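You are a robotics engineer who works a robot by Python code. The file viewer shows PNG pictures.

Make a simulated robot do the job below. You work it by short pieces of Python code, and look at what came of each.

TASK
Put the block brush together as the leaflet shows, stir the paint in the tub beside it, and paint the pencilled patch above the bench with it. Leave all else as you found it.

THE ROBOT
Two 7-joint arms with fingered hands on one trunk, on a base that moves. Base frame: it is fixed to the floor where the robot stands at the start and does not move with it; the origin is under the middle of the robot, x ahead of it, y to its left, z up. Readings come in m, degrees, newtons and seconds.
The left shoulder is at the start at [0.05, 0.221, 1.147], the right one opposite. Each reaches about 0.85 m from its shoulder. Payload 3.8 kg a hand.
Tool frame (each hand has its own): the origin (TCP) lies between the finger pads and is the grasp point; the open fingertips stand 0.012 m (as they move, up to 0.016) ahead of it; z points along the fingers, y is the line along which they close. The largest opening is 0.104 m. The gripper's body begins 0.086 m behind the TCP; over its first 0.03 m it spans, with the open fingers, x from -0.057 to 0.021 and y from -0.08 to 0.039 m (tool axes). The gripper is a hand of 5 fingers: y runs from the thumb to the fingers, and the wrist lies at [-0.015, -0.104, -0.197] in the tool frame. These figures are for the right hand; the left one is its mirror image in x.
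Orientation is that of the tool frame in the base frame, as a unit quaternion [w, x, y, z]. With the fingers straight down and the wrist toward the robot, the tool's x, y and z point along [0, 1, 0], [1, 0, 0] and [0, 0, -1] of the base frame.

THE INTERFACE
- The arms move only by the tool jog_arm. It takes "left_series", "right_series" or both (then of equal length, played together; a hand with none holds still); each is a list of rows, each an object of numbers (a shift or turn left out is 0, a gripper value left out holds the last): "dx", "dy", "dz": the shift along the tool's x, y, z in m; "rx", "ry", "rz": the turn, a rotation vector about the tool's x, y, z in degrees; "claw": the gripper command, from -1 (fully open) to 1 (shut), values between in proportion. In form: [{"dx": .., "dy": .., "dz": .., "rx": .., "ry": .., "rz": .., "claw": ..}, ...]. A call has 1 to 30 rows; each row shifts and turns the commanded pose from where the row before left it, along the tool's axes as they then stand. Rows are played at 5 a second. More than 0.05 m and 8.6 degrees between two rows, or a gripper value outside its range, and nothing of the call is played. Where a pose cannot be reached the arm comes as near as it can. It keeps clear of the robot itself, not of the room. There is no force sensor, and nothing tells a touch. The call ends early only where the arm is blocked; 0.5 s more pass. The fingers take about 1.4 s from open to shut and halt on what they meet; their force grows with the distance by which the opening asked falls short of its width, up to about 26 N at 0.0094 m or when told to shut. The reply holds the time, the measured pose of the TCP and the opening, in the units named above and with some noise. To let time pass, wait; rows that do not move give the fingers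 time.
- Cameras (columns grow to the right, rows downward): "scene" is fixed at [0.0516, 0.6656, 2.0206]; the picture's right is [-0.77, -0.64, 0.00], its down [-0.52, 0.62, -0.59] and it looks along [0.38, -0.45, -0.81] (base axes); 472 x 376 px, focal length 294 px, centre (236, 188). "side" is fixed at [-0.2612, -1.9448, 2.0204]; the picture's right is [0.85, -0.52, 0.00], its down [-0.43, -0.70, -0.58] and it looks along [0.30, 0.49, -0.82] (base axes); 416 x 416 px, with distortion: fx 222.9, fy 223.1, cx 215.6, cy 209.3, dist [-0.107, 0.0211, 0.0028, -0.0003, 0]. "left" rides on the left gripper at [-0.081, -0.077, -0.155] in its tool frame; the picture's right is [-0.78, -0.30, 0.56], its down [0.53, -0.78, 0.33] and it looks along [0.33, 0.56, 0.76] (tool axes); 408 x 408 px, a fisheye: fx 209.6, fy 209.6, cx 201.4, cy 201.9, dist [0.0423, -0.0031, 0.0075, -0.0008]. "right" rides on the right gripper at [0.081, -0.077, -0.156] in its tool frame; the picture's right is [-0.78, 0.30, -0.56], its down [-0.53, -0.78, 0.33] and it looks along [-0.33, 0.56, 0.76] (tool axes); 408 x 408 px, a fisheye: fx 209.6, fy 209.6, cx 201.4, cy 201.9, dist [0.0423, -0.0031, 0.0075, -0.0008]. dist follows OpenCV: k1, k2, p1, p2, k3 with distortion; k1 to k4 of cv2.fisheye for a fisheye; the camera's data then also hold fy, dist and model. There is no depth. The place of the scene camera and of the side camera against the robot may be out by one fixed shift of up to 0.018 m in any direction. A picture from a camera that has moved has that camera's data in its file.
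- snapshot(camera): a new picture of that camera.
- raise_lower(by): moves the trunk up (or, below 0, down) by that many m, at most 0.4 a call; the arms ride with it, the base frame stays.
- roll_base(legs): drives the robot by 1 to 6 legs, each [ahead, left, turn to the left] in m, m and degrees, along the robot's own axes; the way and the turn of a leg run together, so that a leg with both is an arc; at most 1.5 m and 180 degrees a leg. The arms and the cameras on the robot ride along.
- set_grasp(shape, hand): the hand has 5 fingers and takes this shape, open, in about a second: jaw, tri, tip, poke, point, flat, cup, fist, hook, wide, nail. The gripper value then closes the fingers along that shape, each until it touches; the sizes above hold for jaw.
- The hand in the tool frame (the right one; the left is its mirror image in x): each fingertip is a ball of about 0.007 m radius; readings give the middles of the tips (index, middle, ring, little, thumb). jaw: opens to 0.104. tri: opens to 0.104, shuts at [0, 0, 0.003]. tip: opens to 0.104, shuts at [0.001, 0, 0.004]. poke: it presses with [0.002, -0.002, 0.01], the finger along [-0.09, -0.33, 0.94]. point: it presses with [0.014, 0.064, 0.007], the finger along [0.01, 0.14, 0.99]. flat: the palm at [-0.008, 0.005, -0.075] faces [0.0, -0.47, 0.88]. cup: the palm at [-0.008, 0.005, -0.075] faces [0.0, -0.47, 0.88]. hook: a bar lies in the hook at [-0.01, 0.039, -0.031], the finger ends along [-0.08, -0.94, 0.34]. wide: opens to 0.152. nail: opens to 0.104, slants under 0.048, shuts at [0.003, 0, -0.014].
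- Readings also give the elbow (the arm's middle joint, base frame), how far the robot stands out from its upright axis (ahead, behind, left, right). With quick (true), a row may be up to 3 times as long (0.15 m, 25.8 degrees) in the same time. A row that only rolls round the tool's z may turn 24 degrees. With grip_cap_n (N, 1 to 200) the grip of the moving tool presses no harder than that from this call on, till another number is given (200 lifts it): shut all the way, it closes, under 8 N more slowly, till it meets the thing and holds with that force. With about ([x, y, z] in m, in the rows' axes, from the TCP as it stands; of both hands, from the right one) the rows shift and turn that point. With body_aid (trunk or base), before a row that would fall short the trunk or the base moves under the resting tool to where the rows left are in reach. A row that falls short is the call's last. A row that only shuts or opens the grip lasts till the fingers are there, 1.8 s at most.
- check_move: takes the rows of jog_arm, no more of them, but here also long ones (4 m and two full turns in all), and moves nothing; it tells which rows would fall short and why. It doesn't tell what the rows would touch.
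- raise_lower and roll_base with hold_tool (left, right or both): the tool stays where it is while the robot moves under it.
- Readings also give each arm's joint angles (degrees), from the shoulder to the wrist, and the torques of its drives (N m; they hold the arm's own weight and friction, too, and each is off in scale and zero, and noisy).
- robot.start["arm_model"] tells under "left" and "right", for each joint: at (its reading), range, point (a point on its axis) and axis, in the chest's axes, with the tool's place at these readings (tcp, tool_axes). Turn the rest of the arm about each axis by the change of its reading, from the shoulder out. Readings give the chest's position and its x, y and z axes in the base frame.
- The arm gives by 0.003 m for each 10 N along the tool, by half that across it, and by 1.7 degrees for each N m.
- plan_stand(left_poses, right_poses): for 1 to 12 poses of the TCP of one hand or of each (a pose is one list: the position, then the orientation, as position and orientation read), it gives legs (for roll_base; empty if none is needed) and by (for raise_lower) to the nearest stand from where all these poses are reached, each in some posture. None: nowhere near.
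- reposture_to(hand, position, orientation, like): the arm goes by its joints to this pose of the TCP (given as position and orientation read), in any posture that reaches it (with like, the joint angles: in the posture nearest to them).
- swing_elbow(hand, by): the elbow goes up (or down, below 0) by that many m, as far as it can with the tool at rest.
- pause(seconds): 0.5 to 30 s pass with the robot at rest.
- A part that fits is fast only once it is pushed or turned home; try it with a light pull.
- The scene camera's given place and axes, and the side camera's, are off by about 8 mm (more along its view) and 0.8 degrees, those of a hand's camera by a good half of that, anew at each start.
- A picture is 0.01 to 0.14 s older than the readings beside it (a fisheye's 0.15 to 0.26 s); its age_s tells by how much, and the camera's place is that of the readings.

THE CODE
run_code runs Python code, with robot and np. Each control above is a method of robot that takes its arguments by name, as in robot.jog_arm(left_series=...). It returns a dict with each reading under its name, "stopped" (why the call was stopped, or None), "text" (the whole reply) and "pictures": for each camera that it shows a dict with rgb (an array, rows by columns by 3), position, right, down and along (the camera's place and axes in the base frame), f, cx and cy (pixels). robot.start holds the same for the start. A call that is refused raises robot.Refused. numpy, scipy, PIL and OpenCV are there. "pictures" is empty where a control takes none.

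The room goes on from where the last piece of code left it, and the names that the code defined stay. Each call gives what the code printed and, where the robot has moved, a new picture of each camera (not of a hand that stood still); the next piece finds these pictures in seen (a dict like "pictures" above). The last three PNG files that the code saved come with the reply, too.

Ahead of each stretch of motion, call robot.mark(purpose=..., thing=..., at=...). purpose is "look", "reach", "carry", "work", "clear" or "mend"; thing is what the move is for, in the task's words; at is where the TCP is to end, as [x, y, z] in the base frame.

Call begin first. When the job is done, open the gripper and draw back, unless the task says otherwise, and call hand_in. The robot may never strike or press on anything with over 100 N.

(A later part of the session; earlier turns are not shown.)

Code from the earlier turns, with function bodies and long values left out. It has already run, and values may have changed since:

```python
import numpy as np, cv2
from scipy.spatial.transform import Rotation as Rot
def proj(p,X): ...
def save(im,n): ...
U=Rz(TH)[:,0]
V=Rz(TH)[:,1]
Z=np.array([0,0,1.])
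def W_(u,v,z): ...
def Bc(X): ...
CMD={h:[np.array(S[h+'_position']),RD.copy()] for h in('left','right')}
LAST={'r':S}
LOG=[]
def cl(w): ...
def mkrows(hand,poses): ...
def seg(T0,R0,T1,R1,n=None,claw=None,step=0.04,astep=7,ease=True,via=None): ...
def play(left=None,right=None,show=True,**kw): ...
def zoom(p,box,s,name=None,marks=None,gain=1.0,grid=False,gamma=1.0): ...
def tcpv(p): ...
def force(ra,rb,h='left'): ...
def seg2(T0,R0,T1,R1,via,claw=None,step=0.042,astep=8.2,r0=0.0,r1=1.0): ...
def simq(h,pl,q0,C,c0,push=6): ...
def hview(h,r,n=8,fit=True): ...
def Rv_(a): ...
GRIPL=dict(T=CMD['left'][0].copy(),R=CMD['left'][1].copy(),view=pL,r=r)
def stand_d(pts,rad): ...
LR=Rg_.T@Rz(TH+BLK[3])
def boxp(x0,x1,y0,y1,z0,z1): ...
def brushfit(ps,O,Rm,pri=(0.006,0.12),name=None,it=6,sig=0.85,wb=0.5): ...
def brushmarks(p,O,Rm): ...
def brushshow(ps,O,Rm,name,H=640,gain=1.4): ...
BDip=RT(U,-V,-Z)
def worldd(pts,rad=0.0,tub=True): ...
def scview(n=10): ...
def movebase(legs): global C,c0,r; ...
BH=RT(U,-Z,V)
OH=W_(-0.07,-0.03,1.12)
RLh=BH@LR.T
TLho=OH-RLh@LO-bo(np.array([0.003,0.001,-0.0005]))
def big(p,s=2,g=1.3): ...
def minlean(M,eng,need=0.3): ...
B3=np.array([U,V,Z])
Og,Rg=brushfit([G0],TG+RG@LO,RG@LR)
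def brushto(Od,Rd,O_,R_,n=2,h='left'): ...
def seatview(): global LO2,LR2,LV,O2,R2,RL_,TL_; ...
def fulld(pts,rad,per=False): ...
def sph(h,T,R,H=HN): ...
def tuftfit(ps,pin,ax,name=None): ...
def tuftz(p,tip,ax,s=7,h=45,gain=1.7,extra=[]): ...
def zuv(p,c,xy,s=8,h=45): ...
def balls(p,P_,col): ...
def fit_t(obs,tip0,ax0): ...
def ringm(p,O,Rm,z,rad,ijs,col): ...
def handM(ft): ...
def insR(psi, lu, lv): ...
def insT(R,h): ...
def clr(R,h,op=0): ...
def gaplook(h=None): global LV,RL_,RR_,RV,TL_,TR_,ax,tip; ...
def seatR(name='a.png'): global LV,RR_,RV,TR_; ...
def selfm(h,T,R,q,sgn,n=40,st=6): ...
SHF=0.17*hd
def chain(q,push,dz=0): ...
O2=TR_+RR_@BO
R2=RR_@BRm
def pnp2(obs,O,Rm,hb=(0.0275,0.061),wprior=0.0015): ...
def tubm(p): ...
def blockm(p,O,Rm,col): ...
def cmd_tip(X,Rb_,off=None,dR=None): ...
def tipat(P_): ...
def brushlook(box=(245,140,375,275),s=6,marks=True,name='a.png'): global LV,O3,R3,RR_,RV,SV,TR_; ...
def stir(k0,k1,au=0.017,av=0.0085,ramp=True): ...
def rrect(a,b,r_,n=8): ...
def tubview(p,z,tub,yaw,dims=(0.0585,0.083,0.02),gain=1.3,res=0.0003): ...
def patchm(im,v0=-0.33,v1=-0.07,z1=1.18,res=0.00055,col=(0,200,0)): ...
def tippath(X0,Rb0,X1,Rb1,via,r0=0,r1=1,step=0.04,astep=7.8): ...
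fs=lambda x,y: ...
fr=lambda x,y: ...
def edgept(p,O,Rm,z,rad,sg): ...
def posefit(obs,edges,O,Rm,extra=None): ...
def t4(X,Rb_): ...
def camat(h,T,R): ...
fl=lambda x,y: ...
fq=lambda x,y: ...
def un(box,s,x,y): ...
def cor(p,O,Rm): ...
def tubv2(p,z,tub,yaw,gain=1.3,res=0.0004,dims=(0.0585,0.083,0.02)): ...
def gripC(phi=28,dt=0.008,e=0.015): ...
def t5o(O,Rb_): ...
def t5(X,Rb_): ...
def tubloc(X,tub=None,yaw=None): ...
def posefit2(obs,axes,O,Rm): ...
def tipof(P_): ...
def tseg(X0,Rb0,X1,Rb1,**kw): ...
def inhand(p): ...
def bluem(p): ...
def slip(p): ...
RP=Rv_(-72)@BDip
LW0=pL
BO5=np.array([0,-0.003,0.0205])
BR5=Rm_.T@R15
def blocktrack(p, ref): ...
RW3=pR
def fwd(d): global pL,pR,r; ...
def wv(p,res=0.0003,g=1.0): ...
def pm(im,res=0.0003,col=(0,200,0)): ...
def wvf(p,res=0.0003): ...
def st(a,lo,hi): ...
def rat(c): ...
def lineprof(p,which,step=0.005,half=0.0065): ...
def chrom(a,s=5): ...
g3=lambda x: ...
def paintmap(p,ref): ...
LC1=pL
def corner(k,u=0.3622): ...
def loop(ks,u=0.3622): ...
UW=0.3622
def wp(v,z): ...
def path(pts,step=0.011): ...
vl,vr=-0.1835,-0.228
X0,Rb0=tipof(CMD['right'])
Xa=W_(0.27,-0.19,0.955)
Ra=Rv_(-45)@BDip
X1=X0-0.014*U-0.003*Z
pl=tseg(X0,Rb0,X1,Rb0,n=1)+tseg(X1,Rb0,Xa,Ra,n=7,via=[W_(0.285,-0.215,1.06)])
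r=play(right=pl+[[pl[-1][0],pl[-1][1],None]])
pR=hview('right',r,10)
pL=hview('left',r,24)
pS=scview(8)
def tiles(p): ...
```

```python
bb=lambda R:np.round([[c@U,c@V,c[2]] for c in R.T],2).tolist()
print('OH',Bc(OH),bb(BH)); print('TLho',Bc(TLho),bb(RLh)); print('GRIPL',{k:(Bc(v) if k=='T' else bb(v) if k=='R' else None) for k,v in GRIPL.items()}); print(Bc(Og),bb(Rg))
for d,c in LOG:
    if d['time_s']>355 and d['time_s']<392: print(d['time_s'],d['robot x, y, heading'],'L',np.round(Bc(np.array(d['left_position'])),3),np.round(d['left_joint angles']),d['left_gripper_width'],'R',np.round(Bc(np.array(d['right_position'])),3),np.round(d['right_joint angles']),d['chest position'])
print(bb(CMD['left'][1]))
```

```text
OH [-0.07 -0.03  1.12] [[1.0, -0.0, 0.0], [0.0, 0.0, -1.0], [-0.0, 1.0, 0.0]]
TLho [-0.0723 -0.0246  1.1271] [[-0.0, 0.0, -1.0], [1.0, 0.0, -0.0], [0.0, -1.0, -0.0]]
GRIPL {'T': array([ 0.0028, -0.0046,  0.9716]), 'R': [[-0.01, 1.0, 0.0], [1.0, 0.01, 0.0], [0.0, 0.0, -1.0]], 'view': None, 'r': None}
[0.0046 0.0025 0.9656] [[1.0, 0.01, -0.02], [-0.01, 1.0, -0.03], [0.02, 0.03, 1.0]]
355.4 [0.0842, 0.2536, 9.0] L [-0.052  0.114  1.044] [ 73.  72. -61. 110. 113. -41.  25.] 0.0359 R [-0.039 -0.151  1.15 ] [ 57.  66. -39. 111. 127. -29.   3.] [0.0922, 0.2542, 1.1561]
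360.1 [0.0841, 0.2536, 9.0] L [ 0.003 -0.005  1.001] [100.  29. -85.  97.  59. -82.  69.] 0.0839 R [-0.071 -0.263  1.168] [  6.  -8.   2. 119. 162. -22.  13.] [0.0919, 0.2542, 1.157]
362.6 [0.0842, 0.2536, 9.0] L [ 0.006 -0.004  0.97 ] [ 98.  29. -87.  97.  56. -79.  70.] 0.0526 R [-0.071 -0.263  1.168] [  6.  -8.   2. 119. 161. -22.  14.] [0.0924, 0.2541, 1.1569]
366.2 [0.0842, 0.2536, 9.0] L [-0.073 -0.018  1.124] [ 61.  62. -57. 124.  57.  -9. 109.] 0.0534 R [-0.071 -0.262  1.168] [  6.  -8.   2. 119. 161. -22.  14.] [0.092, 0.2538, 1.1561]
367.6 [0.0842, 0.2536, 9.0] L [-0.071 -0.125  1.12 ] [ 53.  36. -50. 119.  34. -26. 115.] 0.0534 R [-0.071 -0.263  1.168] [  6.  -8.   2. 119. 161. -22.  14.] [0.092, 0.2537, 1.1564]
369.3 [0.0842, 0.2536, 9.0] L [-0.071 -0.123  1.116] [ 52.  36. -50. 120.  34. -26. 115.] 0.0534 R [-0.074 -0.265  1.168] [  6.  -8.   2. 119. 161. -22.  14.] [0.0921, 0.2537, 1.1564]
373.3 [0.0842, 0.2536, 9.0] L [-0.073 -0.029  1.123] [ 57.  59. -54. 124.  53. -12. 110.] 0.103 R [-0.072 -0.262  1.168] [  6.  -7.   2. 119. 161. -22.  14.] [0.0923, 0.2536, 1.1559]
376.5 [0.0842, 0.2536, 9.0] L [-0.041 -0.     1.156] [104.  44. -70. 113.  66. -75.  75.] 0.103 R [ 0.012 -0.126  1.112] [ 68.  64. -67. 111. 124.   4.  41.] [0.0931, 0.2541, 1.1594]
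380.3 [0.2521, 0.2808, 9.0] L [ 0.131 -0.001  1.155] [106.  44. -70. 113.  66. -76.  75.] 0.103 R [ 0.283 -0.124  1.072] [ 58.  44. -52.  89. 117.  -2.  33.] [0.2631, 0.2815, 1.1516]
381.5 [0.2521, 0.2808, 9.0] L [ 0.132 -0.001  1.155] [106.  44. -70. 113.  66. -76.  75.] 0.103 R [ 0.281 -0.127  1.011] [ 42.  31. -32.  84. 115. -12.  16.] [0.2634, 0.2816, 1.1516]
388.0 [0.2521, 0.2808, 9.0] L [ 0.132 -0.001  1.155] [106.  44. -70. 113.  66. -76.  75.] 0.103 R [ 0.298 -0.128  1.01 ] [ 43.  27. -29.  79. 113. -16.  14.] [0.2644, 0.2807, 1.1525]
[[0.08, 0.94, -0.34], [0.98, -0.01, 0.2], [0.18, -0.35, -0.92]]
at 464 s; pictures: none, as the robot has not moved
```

```python
r=LAST['r']; C=np.array(r['chest axes']).T; c0=np.array(r['chest position'])-SHF
OHn=W_(-0.07,-0.115,1.115)
Hr=t5o(OHn,BH)
T0,R0=CMD['right']; T0=T0-SHF
plR=seg2(T0,R0,Hr[0],Hr[1],[W_(0.03,-0.22,1.08)])
for P_,(q,e,m) in zip(plR,simq('right',plR,r['right_joint angles'],C,c0)):
    O_=P_[0]+P_[1]@BO5; Rb_=P_[1]@BR5; pts=O_+boxp(-0.03,0.03,-0.064,0.064,-0.024,0.06)@Rb_.T
    print(np.round(Bc(P_[0]),3),np.round(q),round(e,4),round(m),worldd(*sph('right',P_[0],P_[1])),worldd(pts),np.round(Bc(pts)[:,1].max(),3))
LO3=np.array([0.013,-0.0007,0.0070])
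RLn=BH@LR.T; TLn=OHn-RLn@LO3; print(Bc(TLn),bb(RLn))
T0,R0=CMD['left']; T0=T0-SHF
plL=seg2(T0,R0,TLn+0.088*V,RLn,[W_(-0.06,0.0,1.14)])
for P_,(q,e,m) in zip(plL,simq('left',plL,r['left_joint angles'],C,c0)): print(np.round(Bc(P_[0]),3),np.round(q),round(e,4),round(m),worldd(*sph('left',P_[0],P_[1])))
```

```text
[ 0.043 -0.203  1.025] [ 30.  50. -21. 114.  36. -25.  46.] 0.0 30 (0.154, 'stand') (0.055, 'stand') -0.12
[ 0.037 -0.204  1.037] [ 31.  54. -22. 114.  46. -22.  47.] 0.0 30 (0.162, 'stand') (0.051, 'stand') -0.112
[ 0.03  -0.202  1.048] [ 33.  58. -24. 113.  57. -18.  47.] 0.0 31 (0.169, 'stand') (0.059, 'stand') -0.104
[ 0.022 -0.199  1.059] [ 35.  62. -27. 113.  70. -13.  44.] 0.0 31 (0.173, 'stand') (0.074, 'stand') -0.095
[ 0.013 -0.195  1.067] [ 37.  65. -32. 113.  89.  -9.  35.] 0.0 31 (0.176, 'stand') (0.092, 'stand') -0.086
[ 0.003 -0.189  1.075] [ 34.  64. -28. 113. 109. -10.  20.] 0.0 31 (0.176, 'stand') (0.107, 'stand') -0.078
[-0.007 -0.182  1.081] [ 28.  59. -21. 113. 115. -14.  18.] 0.0 31 (0.176, 'stand') (0.092, 'stand') -0.071
[-0.017 -0.175  1.087] [ 24.  54. -16. 113. 117. -17.  18.] 0.0 31 (0.174, 'stand') (0.081, 'stand') -0.065
[-0.027 -0.167  1.092] [ 21.  49. -13. 114. 119. -20.  20.] 0.0 30 (0.172, 'stand') (0.074, 'stand') -0.061
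[-0.037 -0.159  1.096] [ 19.  44. -10. 114. 120. -23.  22.] 0.0 30 (0.163, 'stand') (0.075, 'stand') -0.057
[-0.047 -0.151  1.1  ] [ 17.  38.  -8. 115. 120. -25.  24.] 0.0 29 (0.151, 'stand') (0.086, 'stand') -0.055
[-0.057 -0.142  1.103] [ 14.  33.  -7. 116. 121. -27.  27.] 0.0 28 (0.138, 'stand') (0.093, 'stand') -0.055
[-0.067 -0.133  1.106] [ 12.  28.  -7. 117. 121. -28.  29.] 0.0 27 (0.125, 'stand') (0.103, 'stand') -0.055
[-0.0693 -0.108   1.128 ] [[-0.0, 0.0, -1.0], [1.0, 0.0, -0.0], [0.0, -1.0, -0.0]]
[-0.041 -0.002  1.15 ] [102.  48. -68. 115.  68. -70.  78.] 0.0 29 (0.216, 'stand')
[-0.046 -0.002  1.148] [ 98.  51. -66. 117.  69. -63.  80.] 0.0 27 (0.212, 'stand')
[-0.05  -0.003  1.145] [ 94.  55. -65. 119.  70. -56.  83.] 0.0 25 (0.201, 'stand')
[-0.054 -0.004  1.142] [ 89.  58. -63. 121.  71. -48.  86.] 0.0 23 (0.189, 'stand')
[-0.058 -0.006  1.139] [ 85.  61. -63. 123.  71. -40.  88.] 0.0 21 (0.176, 'stand')
[-0.062 -0.009  1.136] [ 80.  63. -62. 124.  71. -32.  92.] 0.0 20 (0.164, 'stand')
[-0.065 -0.012  1.133] [ 75.  64. -61. 124.  69. -24.  96.] 0.0 20 (0.151, 'stand')
[-0.067 -0.016  1.131] [ 70.  63. -60. 124.  65. -16. 101.] 0.0 20 (0.138, 'stand')
[-0.069 -0.02   1.128] [ 62.  62. -56. 124.  59. -10. 107.] 0.0 20 (0.125, 'stand')
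at 464 s; pictures: none, as the robot has not moved
```

```python
robot.mark(purpose='carry',thing='block brush',at=[float(x) for x in Hr[0]])
movebase([[-0.17,0,0]])
T0,R0=CMD['right']; plR=seg2(T0,R0,Hr[0],Hr[1],[W_(0.03,-0.23,1.08)])
T0,R0=CMD['left']; plL=seg2(T0,R0,TLn+0.09*V,RLn,[W_(-0.06,0.0,1.14)],claw=cl(0.09))
plR+=[[plR[-1][0],plR[-1][1],None]]
r=play(left=plL,right=plR)
pR=hview('right',r,6); pL=hview('left',r,8)
print(blocktrack(pR,RW3),r['right_fingertips'])
Oi,Ri=inhand(pR); print(np.round(Bc(Oi),4))
brushshow([pL,pR],Oi,Ri,'a.png',H=800)
```

```text
None [0.0812, 0.2514, 9.2]
t 465.8 stopped None chest [0.0958, 0.2544, 1.1517] base [0.0812, 0.2514, 9.2]
left B [-0.0381 -0.0027  1.1542] err mm [-1.6  0.4  1.6] deg [-0.15 -0.1  -0.08] w 0.1031 q [106.1, 43.7, -70.4, 113.1, 66.3, -75.9, 75.1]
right B [ 0.049  -0.1999  1.013 ] err mm [2.1 0.7 2.1] deg [ 0.37  0.03 -0.51] w 0.0516 q [28.5, 45.3, -20.4, 114.9, 25.5, -28.5, 44.7]
t 469.6 stopped None chest [0.0962, 0.2544, 1.1504] base [0.0812, 0.2514, 9.2]
left B [-0.0726 -0.0173  1.1306] err mm [-3.3  0.7  2.6] deg [-0.11 -0.06 -0.34] w 0.0894 q [63.0, 63.1, -57.2, 124.5, 60.5, -9.3, 107.0]
right B [-0.0665 -0.131   1.1067] err mm [0.4 2.3 1. ] deg [ 0.37 -0.16 -0.55] w 0.0516 q [14.1, 33.7, -11.0, 116.7, 132.7, -22.6, 20.5]
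right feats 6 med 0.2 shift [2.2 0.7 0.5] [-0.12 -0.12  0.06]
left feats 28 med 0.08 shift [-0.2  3.1 -2. ] [-0.01 -0.18 -0.27]
[-6.54 -3.38 -7.55  1.  ] [[0.0061, 0.0305, 0.0043], [-0.0115, 0.0305, 0.0028], [-0.0263, 0.0312, -0.0011], [-0.0427, 0.0323, -0.0119], [0.0012, -0.0383, 0.0034]]
[-0.0674 -0.1126  1.1165]
at 470 s; pictures: scene, right, left, side, a.png
```

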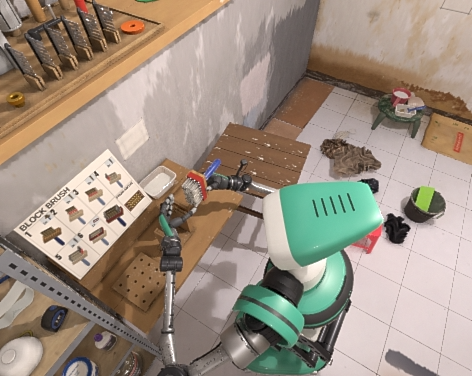

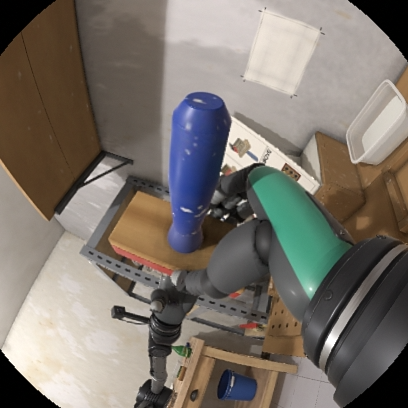

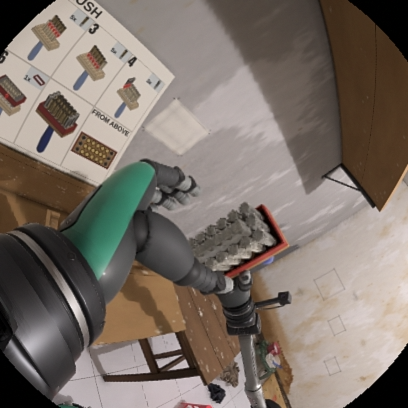

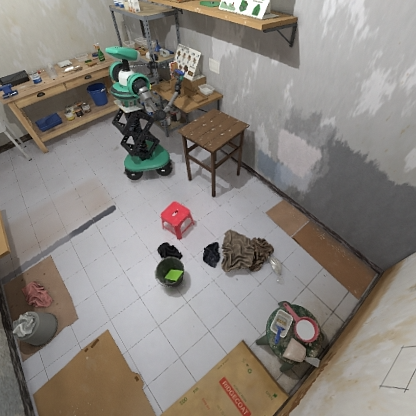

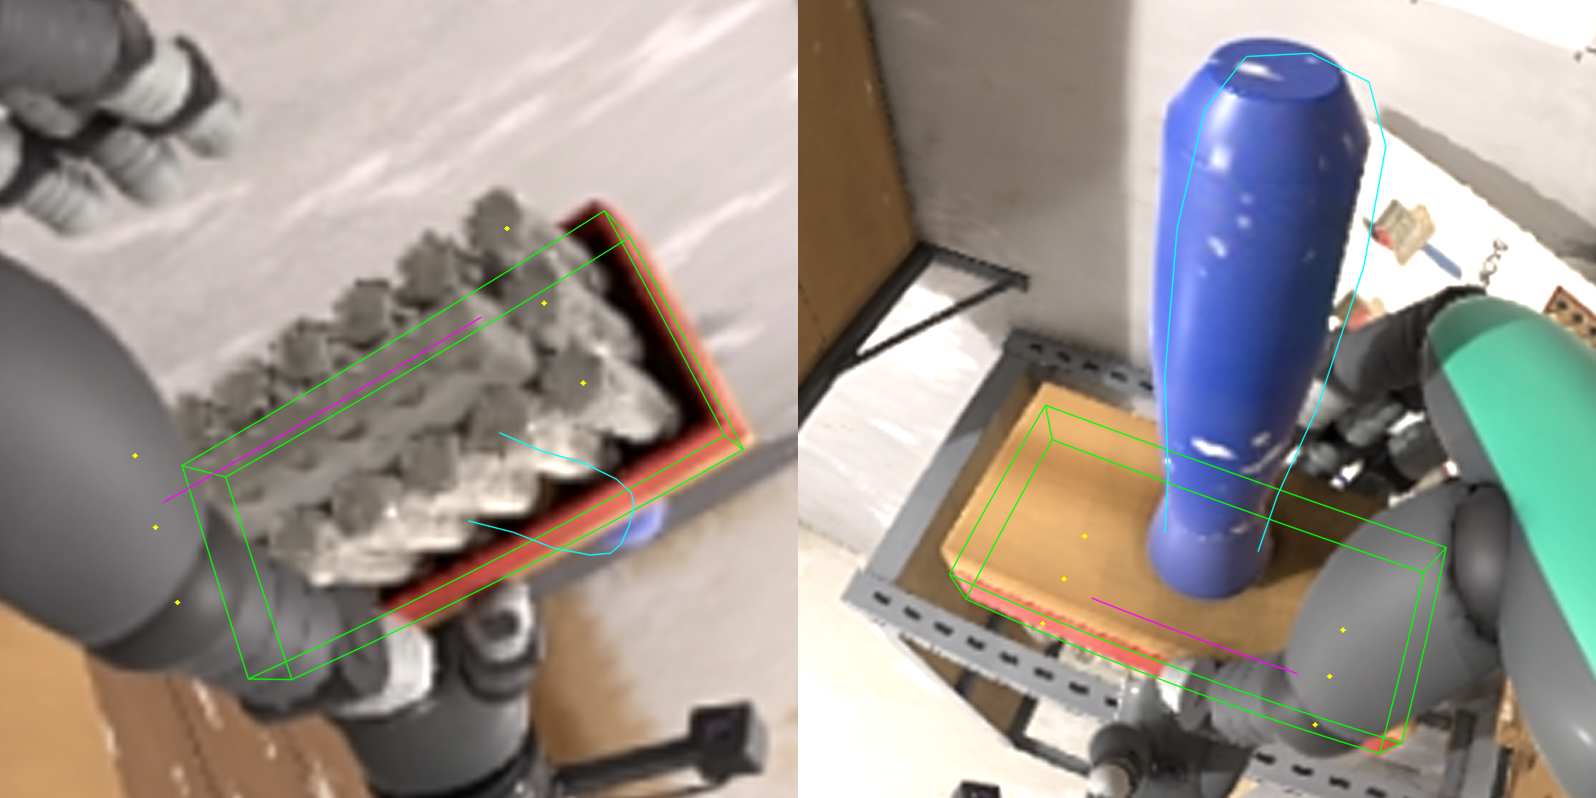

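```python
O16,R16=brushfit([pL],Oi,Ri)
print(np.round((Bc(O16)-Bc(Oi))*1000,1),np.round(B3@Rot.from_matrix(R16@Ri.T).as_rotvec(degrees=True),1),bb(R16))
TL_,RL_=tcpv(pL); print(np.round(Bc(TL_),4),np.round(Bc(np.array(r['left_position'])),4),np.round(Bc(CMD['left'][0]),4))
print('in left',np.round(RL_.T@(O16-TL_),4),np.round((RL_.T@R16).T,3))
Tm,Rm_=tcpv(pR); twR=Tm+np.array(r['right_fingertips'])@Rm_.T
print('right tips in brush',np.round((twR-O16)@R16,4).tolist())
zoom(pL,(170,170,320,320),6,'a.png',marks=brushmarks(pL,O16,R16)+[(proj(pL,twR),(255,0,0))],gain=1.4)
```

```text
brushfit it 5 moved [ 1.5 -0.5 -0.2] [-0.3  1.7 -1.7] sd [0.4 0.9 0.2] [0.3 0.2 0.4]
[ 1.4 -0.7 -0.2] [ 0.   1.7 -1.7] [[1.0, -0.04, -0.03], [-0.03, 0.0, -1.0], [0.04, 1.0, 0.0]]
[-0.0725 -0.0137  1.1287] [-0.0726 -0.0173  1.1306] [-0.0693 -0.018   1.128 ]
in left [0.0126 0.0067 0.0996] [[ 0.029  0.999  0.035]
 [ 1.    -0.028 -0.005]
 [-0.004  0.035 -0.999]]
right tips in brush [[0.0327, 0.0006, -0.0155], [0.033, 0.0169, -0.0088], [0.0341, 0.0319, -0.0055], [0.036, 0.0513, -0.0076], [-0.0359, 0.0077, -0.0162]]
at 470 s; pictures: a.png
```

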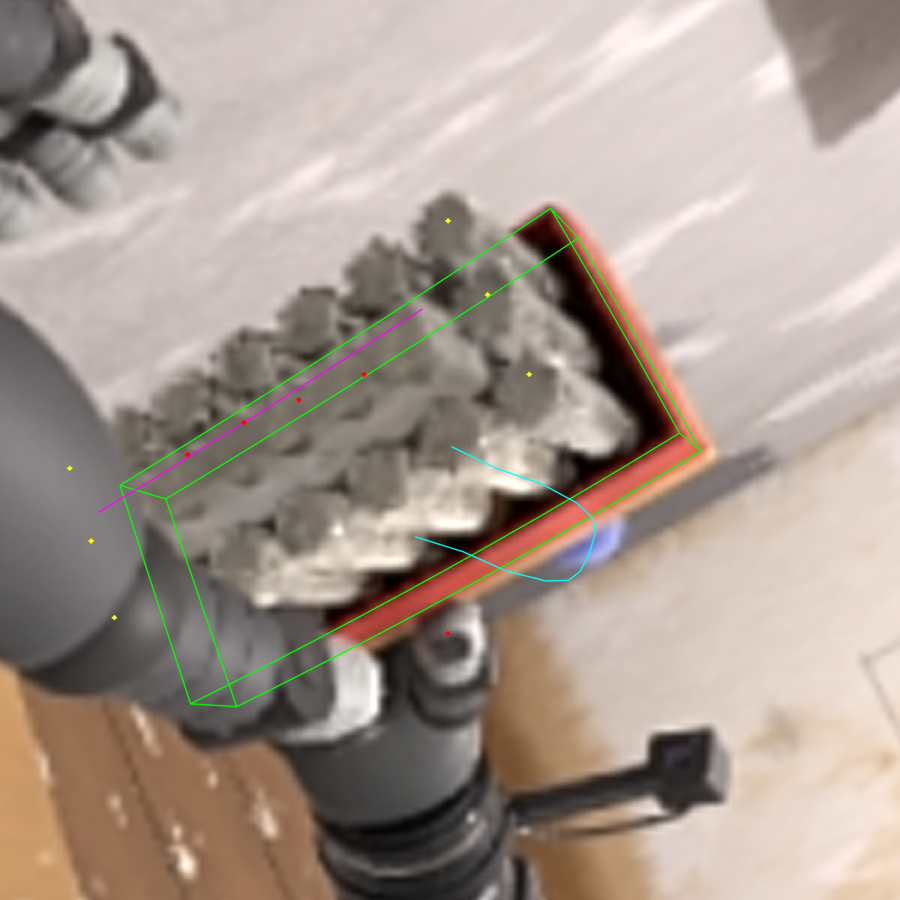

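```python
Rt=R16@LR.T; Tt=O16-Rt@LO3
T0,R0=CMD['left']; Tc=T0+(Tt-TL_); Rc=Rt@RL_.T@R0
pl=seg(T0,R0,Tc,Rc,n=6,via=[T0+(Tc-T0)*0.3+0.7*((Tc-T0)-Rc[:,2]*((Tc-T0)@Rc[:,2]))]); pl[3][2]=cl(0.08)
robot.mark(purpose='reach',thing='block brush',at=[float(x) for x in Tc])
r=play(left=pl+[[Tc,Rc,None]])
pR=hview('right',r,6); pL=hview('left',r,8)
O17,R17=brushfit([pL],O16,R16); TL_,RL_=tcpv(pL)
print('in left',np.round(RL_.T@(O17-TL_),4),np.round((RL_.T@R17).T,3))
twL=TL_+np.array(r['left_fingertips'])@RL_.T
print('left tips in brush',np.round((twL-O17)@R17,4).tolist()); print(blocktrack(pR,RW3))
save(np.hstack([zoom(pL,(160,130,350,320),4.5,None,marks=brushmarks(pL,O17,R17)+[(proj(pL,twL),(255,0,0))],gain=1.5),zoom(pR,(80,150,270,340),4.5,None,gain=1.4)]),'a.png')
```

```text
t 471.5 stopped None chest [0.0961, 0.2545, 1.1505] base [0.0812, 0.2514, 9.2]
left B [-0.0649 -0.1106  1.1325] err mm [-3.3  0.2  4. ] deg [-0.3  -0.1  -0.17] w 0.0801 q [60.1, 41.2, -53.1, 118.8, 44.5, -23.7, 114.0]
right feats 7 med 0.12 shift [ 2.   2.  -1.3] [-0.07 -0.07 -0.06]
left feats 22 med 0.1 shift [ 0.6  4.3 -2.7] [-0.2  -0.07 -0.29]
brushfit it 5 moved [-1.   1.  -0.5] [-2. -1.  1.] sd [0.1 0.3 0.1] [0.2 0.1 0.2]
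in left [ 0.015  -0.0022  0.0059] [[-0.013  1.    -0.013]
 [ 0.999  0.014  0.034]
 [ 0.035 -0.013 -0.999]]
left tips in brush [[0.0488, -0.0201, 0.0003], [0.0487, -0.002, 0.0009], [0.0503, 0.0118, 0.0056], [0.05, 0.0274, 0.0218], [-0.046, -0.0158, 0.0026]]
[-6.62 -3.45 -7.81  0.83]
at 471 s; pictures: scene, left, side, a.png
```

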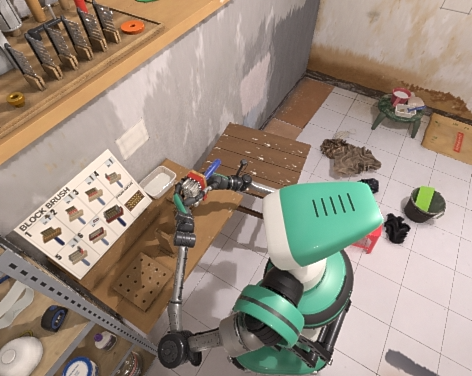

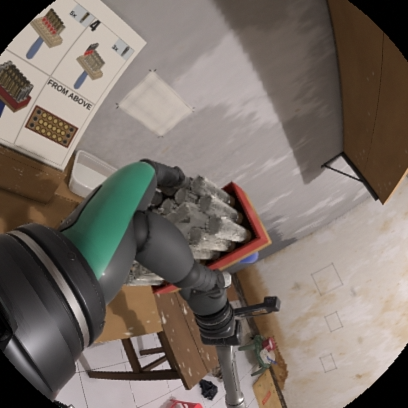

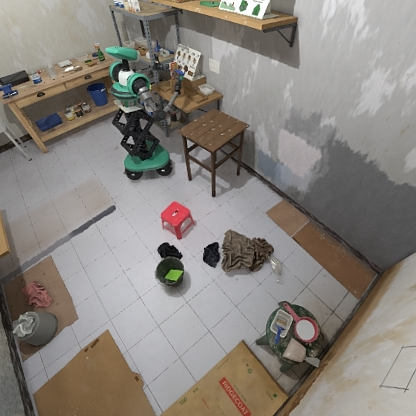

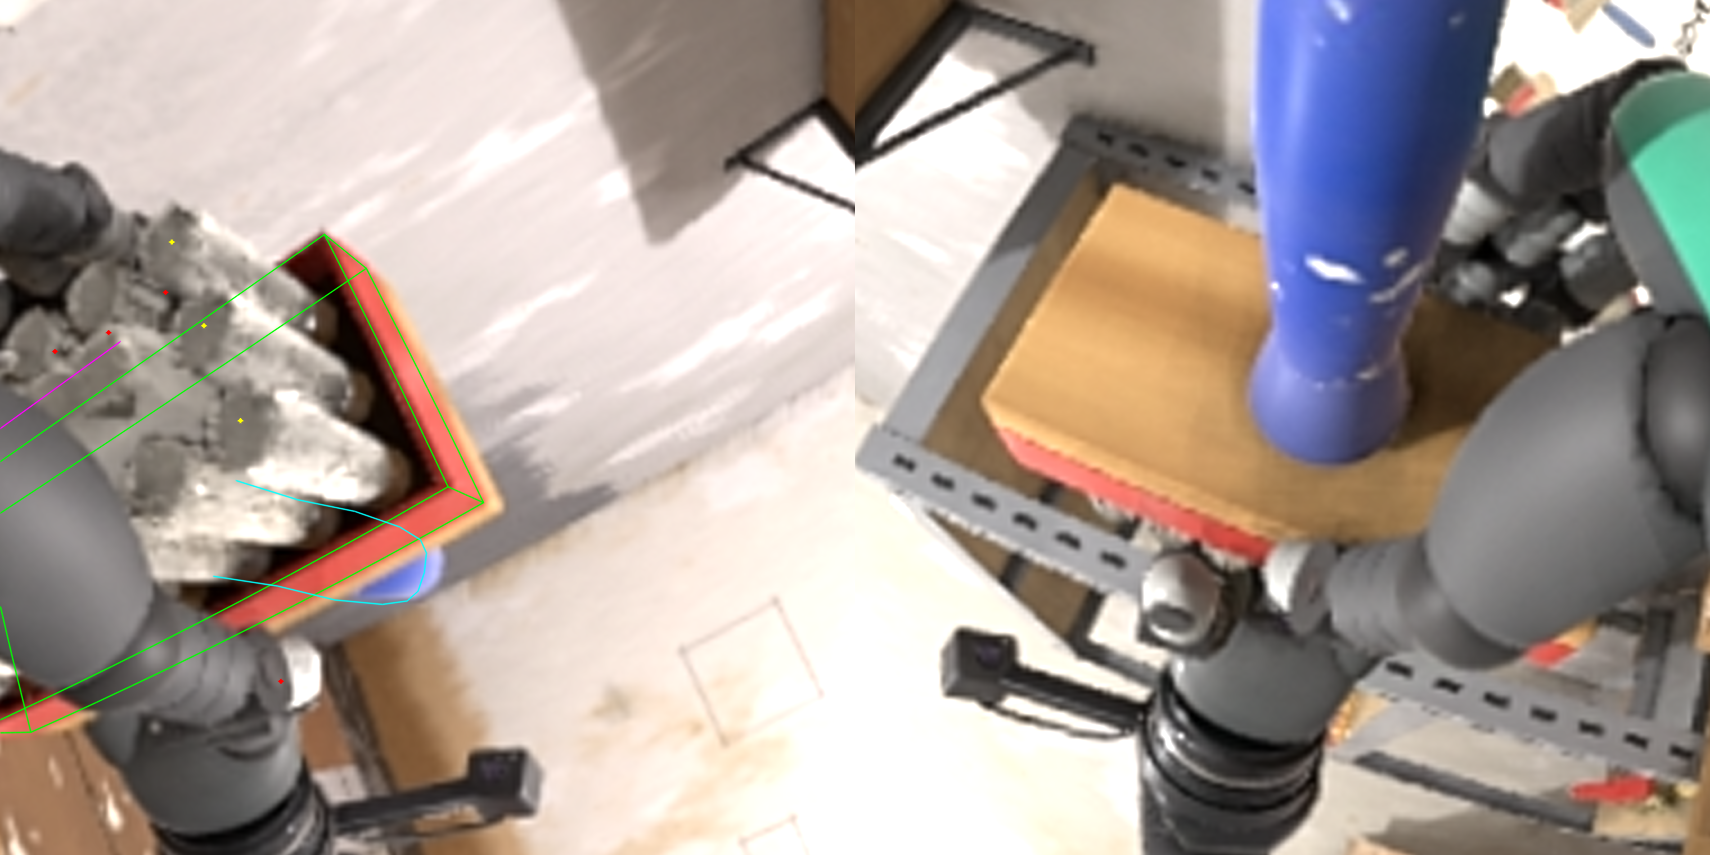

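```python
T0,R0=CMD['left']; T1=T0+R0@np.array([0.002,-0.0012,-0.0015])
r0=r
r=play(left=[[T1,R0,cl(0.064)],[T1,R0,None],[T1,R0,cl(0.046)],[T1,R0,None],[T1,R0,None],[T1,R0,None]],grip_cap_n=200)
print(r['left_gripper_width'],r['left_fingertips'],force(r0,r,'left'),force(r0,r,'right'))
pR=hview('right',r,4); pL=hview('left',r,8)
O17,R17=brushfit([pL],O17,R17); TL_,RL_=tcpv(pL)
LO2=RL_.T@(O17-TL_); LR2=RL_.T@R17; print('in left',np.round(LO2,4),np.round(LR2.T,3))
twL=TL_+np.array(r['left_fingertips'])@RL_.T
print('left tips in brush',np.round((twL-O17)@R17,4).tolist()); print(blocktrack(pR,RW3))
save(np.hstack([zoom(pL,(160,130,350,320),4.5,None,marks=brushmarks(pL,O17,R17)+[(proj(pL,twL),(255,0,0))],gain=1.5),zoom(pR,(80,150,270,340),4.5,None,gain=1.4)]),'a.png')
```

```text
t 473.6 stopped None chest [0.0962, 0.2544, 1.1504] base [0.0812, 0.2514, 9.2]
left B [-0.0668 -0.109   1.1293] err mm [-3.9  0.2  2.7] deg [-0.17 -0.21 -0.05] w 0.0518 q [59.4, 41.5, -52.8, 119.3, 44.0, -23.7, 114.1]
0.0518 [[-0.0063, 0.0342, 0.0041], [0.0105, 0.0333, 0.004], [0.0278, 0.0351, 0.0003], [0.0419, 0.0312, -0.0118], [0.0002, -0.0361, 0.0027]] [-1.4  0.1  0.2] [ 2.8 -0.8  0.5]
right feats 7 med 0.09 shift [ 2.6  1.6 -1.5] [-0.1  -0.12 -0.02]
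left feats 23 med 0.11 shift [ 0.8  3.8 -1.8] [-0.2  -0.2  -0.32]
brushfit it 4 moved [1.4 0.1 0.1] [ 0.   1.3 -0.8] sd [0.2 0.3 0.1] [0.2 0.1 0.3]
in left [0.0124 0.0006 0.0074] [[ 0.011  1.     0.003]
 [ 0.999 -0.011  0.033]
 [ 0.033  0.002 -0.999]]
left tips in brush [[0.0334, -0.0192, 0.0028], [0.0327, -0.0024, 0.0034], [0.0347, 0.0148, 0.0077], [0.0309, 0.0285, 0.0202], [-0.0368, -0.0119, 0.0042]]
[-7.82 -5.02 -8.16  0.62]
at 474 s; pictures: scene, left, side, a.png
```

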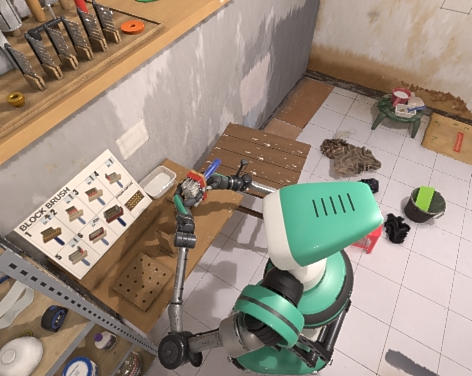

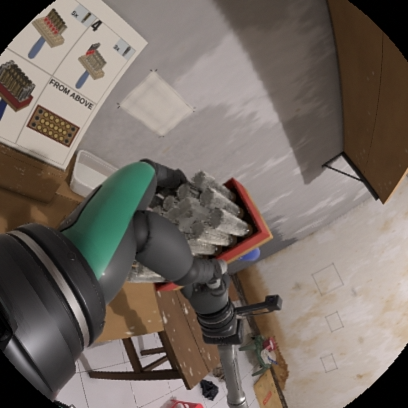

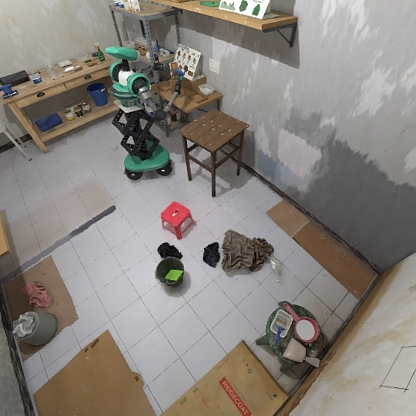

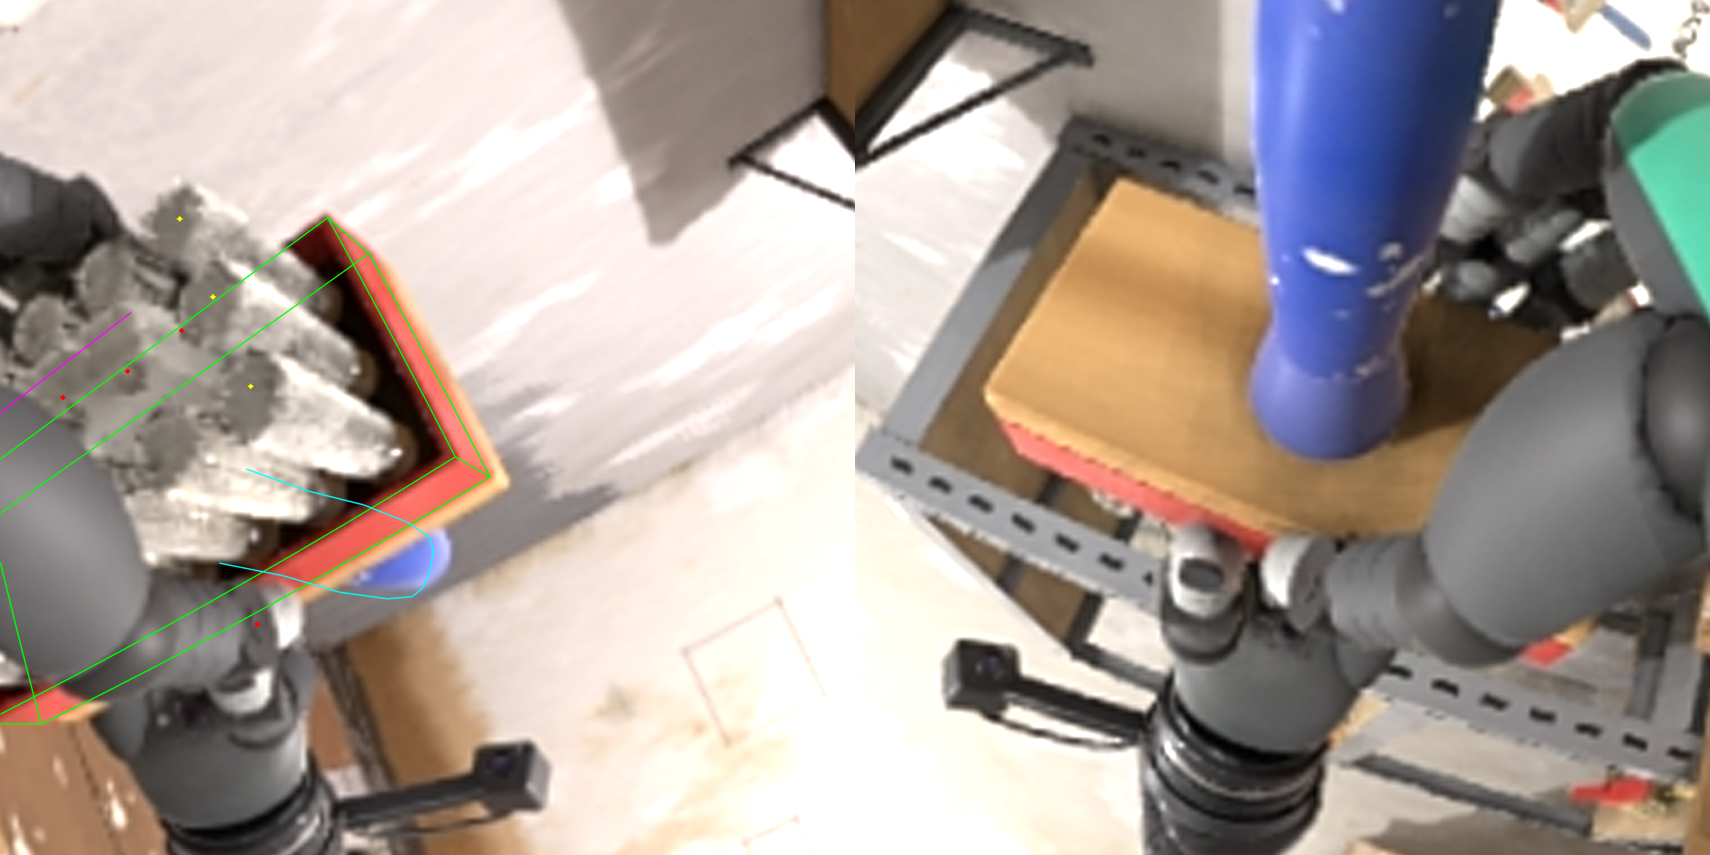

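```python
T0,R0=CMD['right']
Tq=T0-0.19*V-0.045*Z-0.03*U
robot.mark(purpose='clear',thing='block brush',at=[float(x) for x in Tq])
r=play(right=[[T0,R0,cl(0.085)],[T0-0.008*V,R0,None],[T0-0.02*V-0.002*Z,R0,None]])
pL=hview('left',r,6); pR=hview('right',r,3)
O18,R18=brushfit([pL],O17,R17); TL_,RL_=tcpv(pL)
LO2=RL_.T@(O18-TL_); LR2=RL_.T@R18; print('in left',np.round(LO2,4),np.round(LR2.T,3),r['left_gripper_width'],r['left_fingertips'])
C=np.array(r['chest axes']).T; c0=np.array(r['chest position'])
T0,R0=CMD['right']; plR=seg2(T0,R0,Tq,R0,[T0-0.09*V-0.02*Z],claw=-1)
for P_,(q,e,m) in zip(plR,simq('right',plR,r['right_joint angles'],C,c0)): print(np.round(Bc(P_[0]),3),np.round(q),round(e,4),round(m),worldd(*sph('right',P_[0],P_[1])))
```

```text
t 475.8 stopped None chest [0.0963, 0.2542, 1.1504] base [0.0813, 0.2514, 9.2]
right B [-0.066  -0.1538  1.1056] err mm [ 0.9 -0.6  1.9] deg [ 0.36 -0.03 -0.63] w 0.087 q [12.2, 34.2, -7.4, 116.1, 134.1, -25.7, 20.5]
left feats 23 med 0.12 shift [ 0.9  3.9 -2.1] [-0.18 -0.2  -0.26]
right few feats 5
brushfit it 5 moved [ 0.9  0.  -0.8] [-0.1 -0.8 -0.5] sd [0.2 0.3 0.1] [0.2 0.1 0.3]
in left [0.0127 0.0013 0.007 ] [[-0.003  1.     0.01 ]
 [ 0.999  0.003  0.035]
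 [ 0.035  0.01  -0.999]] 0.0523 [[-0.0063, 0.0342, 0.0041], [0.0113, 0.0351, 0.0035], [0.0267, 0.0356, 0.0002], [0.0419, 0.0312, -0.0118], [0.0, -0.0349, 0.0034]]
[-0.068 -0.184  1.097] [  9.  32.  -0. 114. 131. -34.  23.] 0.0 30 (0.147, 'bench')
[-0.072 -0.222  1.088] [  7.  29.   7. 111. 130. -42.  25.] 0.0 33 (0.143, 'bench')
[-0.078 -0.261  1.078] [  6.  26.  14. 108. 129. -50.  26.] 0.0 35 (0.147, 'bench')
[-0.088 -0.297  1.068] [  5.  24.  20. 105. 129. -58.  27.] 0.0 35 (0.159, 'bench')
[-0.097 -0.323  1.061] [  6.  22.  25. 103. 128. -63.  28.] 0.0 36 (0.164, 'bench')
at 476 s; pictures: scene, right, side
```

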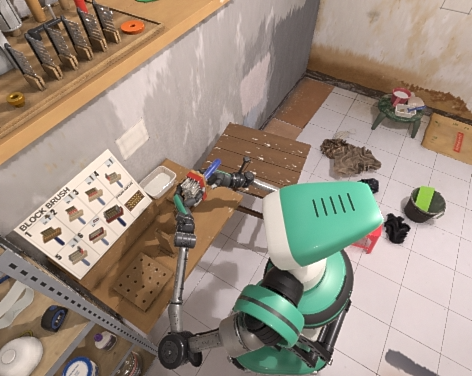

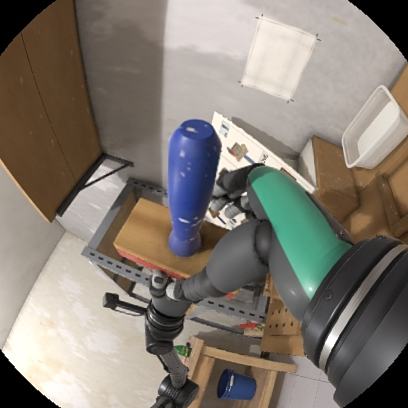

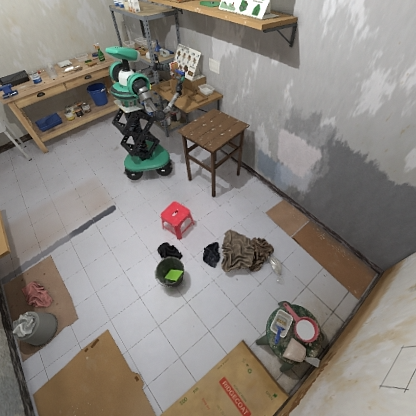

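```python
Rt=Rg@LR2.T; Tt=Og+0.0008*V+0.016*Z-Rt@LO2
print(np.round(Bc(Tt),4),bb(Rt))
T0,R0=CMD['left']
plL=[[T0,R0,None]]*3+seg2(T0,R0,Tt,Rt,[W_(-0.085,-0.01,1.12),W_(-0.085,0.0,1.03),W_(0,-0.008,1.03)],r1=0.68)
plR2=plR+[[plR[-1][0],plR[-1][1],None]]*(len(plL)-len(plR))
hz=np.linspace(-0.03,-0.142,8); hp=np.c_[np.zeros((8,2)),hz]; bp=np.array([(x,y,z) for x in(-0.029,0,0.029) for y in np.linspace(-0.063,0.063,9) for z in(-0.024,0.01)])
for P_,Pr,(q,e,m) in zip(plL,plR2,simq('left',plL,r['left_joint angles'],C,c0)):
    O_=P_[0]+P_[1]@LO2; Rb_=P_[1]@LR2; H3=O_+hp@Rb_.T; sc,sr=sph('right',Pr[0],Pr[1]); sc=np.r_[sc,Pr[0]+np.array([[0.006,0.06,0.003],[0,-0.06,0.003],[-0.03,0.06,0],[0,0.07,-0.04]])@Pr[1].T]; sr=np.r_[sr,[0.01]*4]
    dR=(np.linalg.norm(H3[:,None]-sc[None],axis=2)-sr[None]-0.014).min()
    print(np.round(Bc(P_[0]),3),np.round(q),round(e,4),round(m),'handle',round(stand_d(H3,0.013),3),'block',round(stand_d(O_+bp@Rb_.T,0),3),'right',round(dR,3),worldd(*sph('left',P_[0],P_[1])))
print([round(np.linalg.norm([x['rx'],x['ry'],x['rz']]),1) for x in mkrows('left',plL)])
```

```text
[ 0.0036 -0.0095  0.9886] [[-0.02, 1.0, 0.0], [1.0, 0.02, -0.01], [-0.01, 0.0, -1.0]]
[-0.063 -0.109  1.127] [ 59.  41. -53. 119.  45. -24. 113.] 0.0 25 handle 0.172 block 0.109 right 0.015 (0.123, 'stand')
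[-0.063 -0.109  1.127] [ 59.  41. -52. 119.  46. -24. 112.] 0.0 25 handle 0.172 block 0.109 right 0.023 (0.123, 'stand')
[-0.063 -0.109  1.127] [ 58.  40. -51. 119.  46. -25. 111.] 0.0 25 handle 0.172 block 0.109 right 0.035 (0.123, 'stand')
[-0.066 -0.097  1.125] [ 64.  45. -54. 120.  53. -30. 107.] 0.0 24 handle 0.162 block 0.102 right 0.048 (0.132, 'stand')
[-0.068 -0.084  1.123] [ 70.  48. -56. 121.  59. -36. 102.] 0.0 23 handle 0.151 block 0.097 right 0.076 (0.14, 'stand')
[-0.071 -0.072  1.119] [ 75.  49. -57. 122.  64. -42.  98.] 0.0 22 handle 0.138 block 0.088 right 0.088 (0.146, 'stand')
[-0.072 -0.06   1.113] [ 79.  50. -58. 121.  67. -49.  94.] 0.0 23 handle 0.12 block 0.084 right 0.108 (0.151, 'stand')
[-0.074 -0.049  1.106] [ 82.  50. -59. 121.  68. -56.  90.] 0.0 23 handle 0.097 block 0.081 right 0.133 (0.154, 'stand')
[-0.074 -0.039  1.098] [ 86.  48. -61. 120.  69. -63.  87.] 0.0 24 handle 0.071 block 0.084 right 0.16 (0.154, 'stand')
[-0.072 -0.03   1.089] [ 89.  47. -63. 119.  69. -69.  84.] 0.0 25 handle 0.046 block 0.081 right 0.19 (0.15, 'stand')
[-0.069 -0.023  1.079] [ 93.  45. -66. 117.  68. -75.  82.] 0.0 27 handle 0.026 block 0.07 right 0.219 (0.142, 'stand')
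[-0.065 -0.017  1.068] [ 96.  42. -70. 115.  67. -80.  80.] 0.0 29 handle 0.019 block 0.062 right 0.247 (0.134, 'stand')
[-0.058 -0.013  1.058] [ 99.  38. -74. 112.  66. -84.  77.] 0.0 31 handle 0.014 block 0.06 right 0.27 (0.124, 'stand')
[-0.05  -0.01   1.048] [103.  34. -79. 109.  65. -87.  75.] 0.0 28 handle 0.022 block 0.059 right 0.285 (0.115, 'stand')
[-0.036 -0.008  1.034] [105.  31. -83. 105.  63. -88.  73.] 0.0 27 handle 0.035 block 0.053 right 0.292 (0.102, 'stand')
[-0.009 -0.008  1.011] [104.  29. -86.  99.  61. -84.  71.] 0.0 31 handle 0.034 block 0.029 right 0.296 (0.079, 'stand')
[ 0.004 -0.01   0.989] [102.  28. -88.  97.  60. -81.  71.] 0.0 34 handle 0.021 block 0.007 right 0.301 (0.056, 'stand')
[np.float64(0.0), np.float64(0.0), np.float64(0.0), np.float64(7.6), np.float64(7.6), np.float64(7.6), np.float64(7.6), np.float64(7.6), np.float64(7.6), np.float64(7.6), np.float64(7.6), np.float64(7.6), np.float64(7.6), np.float64(7.6), np.float64(5.8), np.float64(0.0), np.float64(0.0)]
at 476 s; pictures: none, as the robot has not moved
```

```python
plL=[[T0,R0,None]]*2+seg2(T0,R0,Tt,Rt,[W_(-0.095,-0.01,1.135),W_(-0.10,0.0,1.03),W_(0,-0.008,1.03)],r1=0.64)
plR2=plR+[[plR[-1][0],plR[-1][1],None]]*(len(plL)-len(plR))
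mins=[]
for P_,Pr,(q,e,m) in zip(plL,plR2,simq('left',plL,r['left_joint angles'],C,c0)):
    O_=P_[0]+P_[1]@LO2; Rb_=P_[1]@LR2; H3=O_+hp@Rb_.T; sc,sr=sph('right',Pr[0],Pr[1]); sc=np.r_[sc,Pr[0]+np.array([[0.006,0.06,0.003],[0,-0.06,0.003],[-0.03,0.06,0],[0,0.07,-0.04]])@Pr[1].T]; sr=np.r_[sr,[0.01]*4]
    mins.append([m,stand_d(H3,0.013),(np.linalg.norm(H3[:,None]-sc[None],axis=2)-sr[None]-0.014).min()])
mins=np.array(mins); print(np.round(mins.min(0),3),len(plL))
assert mins[:,0].min()>12 and mins[:,1].min()>0.018 and mins[:,2].min()>0.012
robot.mark(purpose='carry',thing='block brush',at=[float(x) for x in Tt-0.016*Z])
r=play(left=plL+[[Tt,Rt,None]],right=plR)
seatview()
pR=hview('right',r,4); brushshow([pR,scview(6)],O2,R2,'b.png')
```

```text
[21.818  0.021  0.015] 16
t 480.2 stopped None chest [0.0954, 0.2549, 1.1505] base [0.0812, 0.2514, 9.2]
left B [ 0.0013 -0.0107  0.992 ] err mm [-2.3 -1.2  3.4] deg [-0.32 -0.14 -0.1 ] w 0.0521 q [99.7, 28.4, -84.4, 97.1, 57.9, -83.0, 70.0]
right B [-0.0959 -0.3225  1.0626] err mm [1.1 0.7 1.9] deg [ 0.48 -0.13 -0.66] w 0.0975 q [0.8, 33.0, 18.9, 102.9, 142.1, -55.2, 18.7]
left feats 54 med 0.08 shift [-0.6  1.8 -1.1] [-0.02  0.08 -0.22]
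brushfit it 5 moved [-0.7 -0.9  1.1] [-2.5 -1.7  0.3] sd [0.1 0.1 0.3] [0.2 0.2 0.1]
to ref mm [-2.6  0.8 19.7] deg [-3.   -1.49  0.14] in hand [12.   0.4  5.9]
right feats 22 med 0.17 shift [ 1.3  3.5 -0.2] [-0.18  0.    0.02]
at 483 s; pictures: scene, right, left, side, a.png, b.png
```

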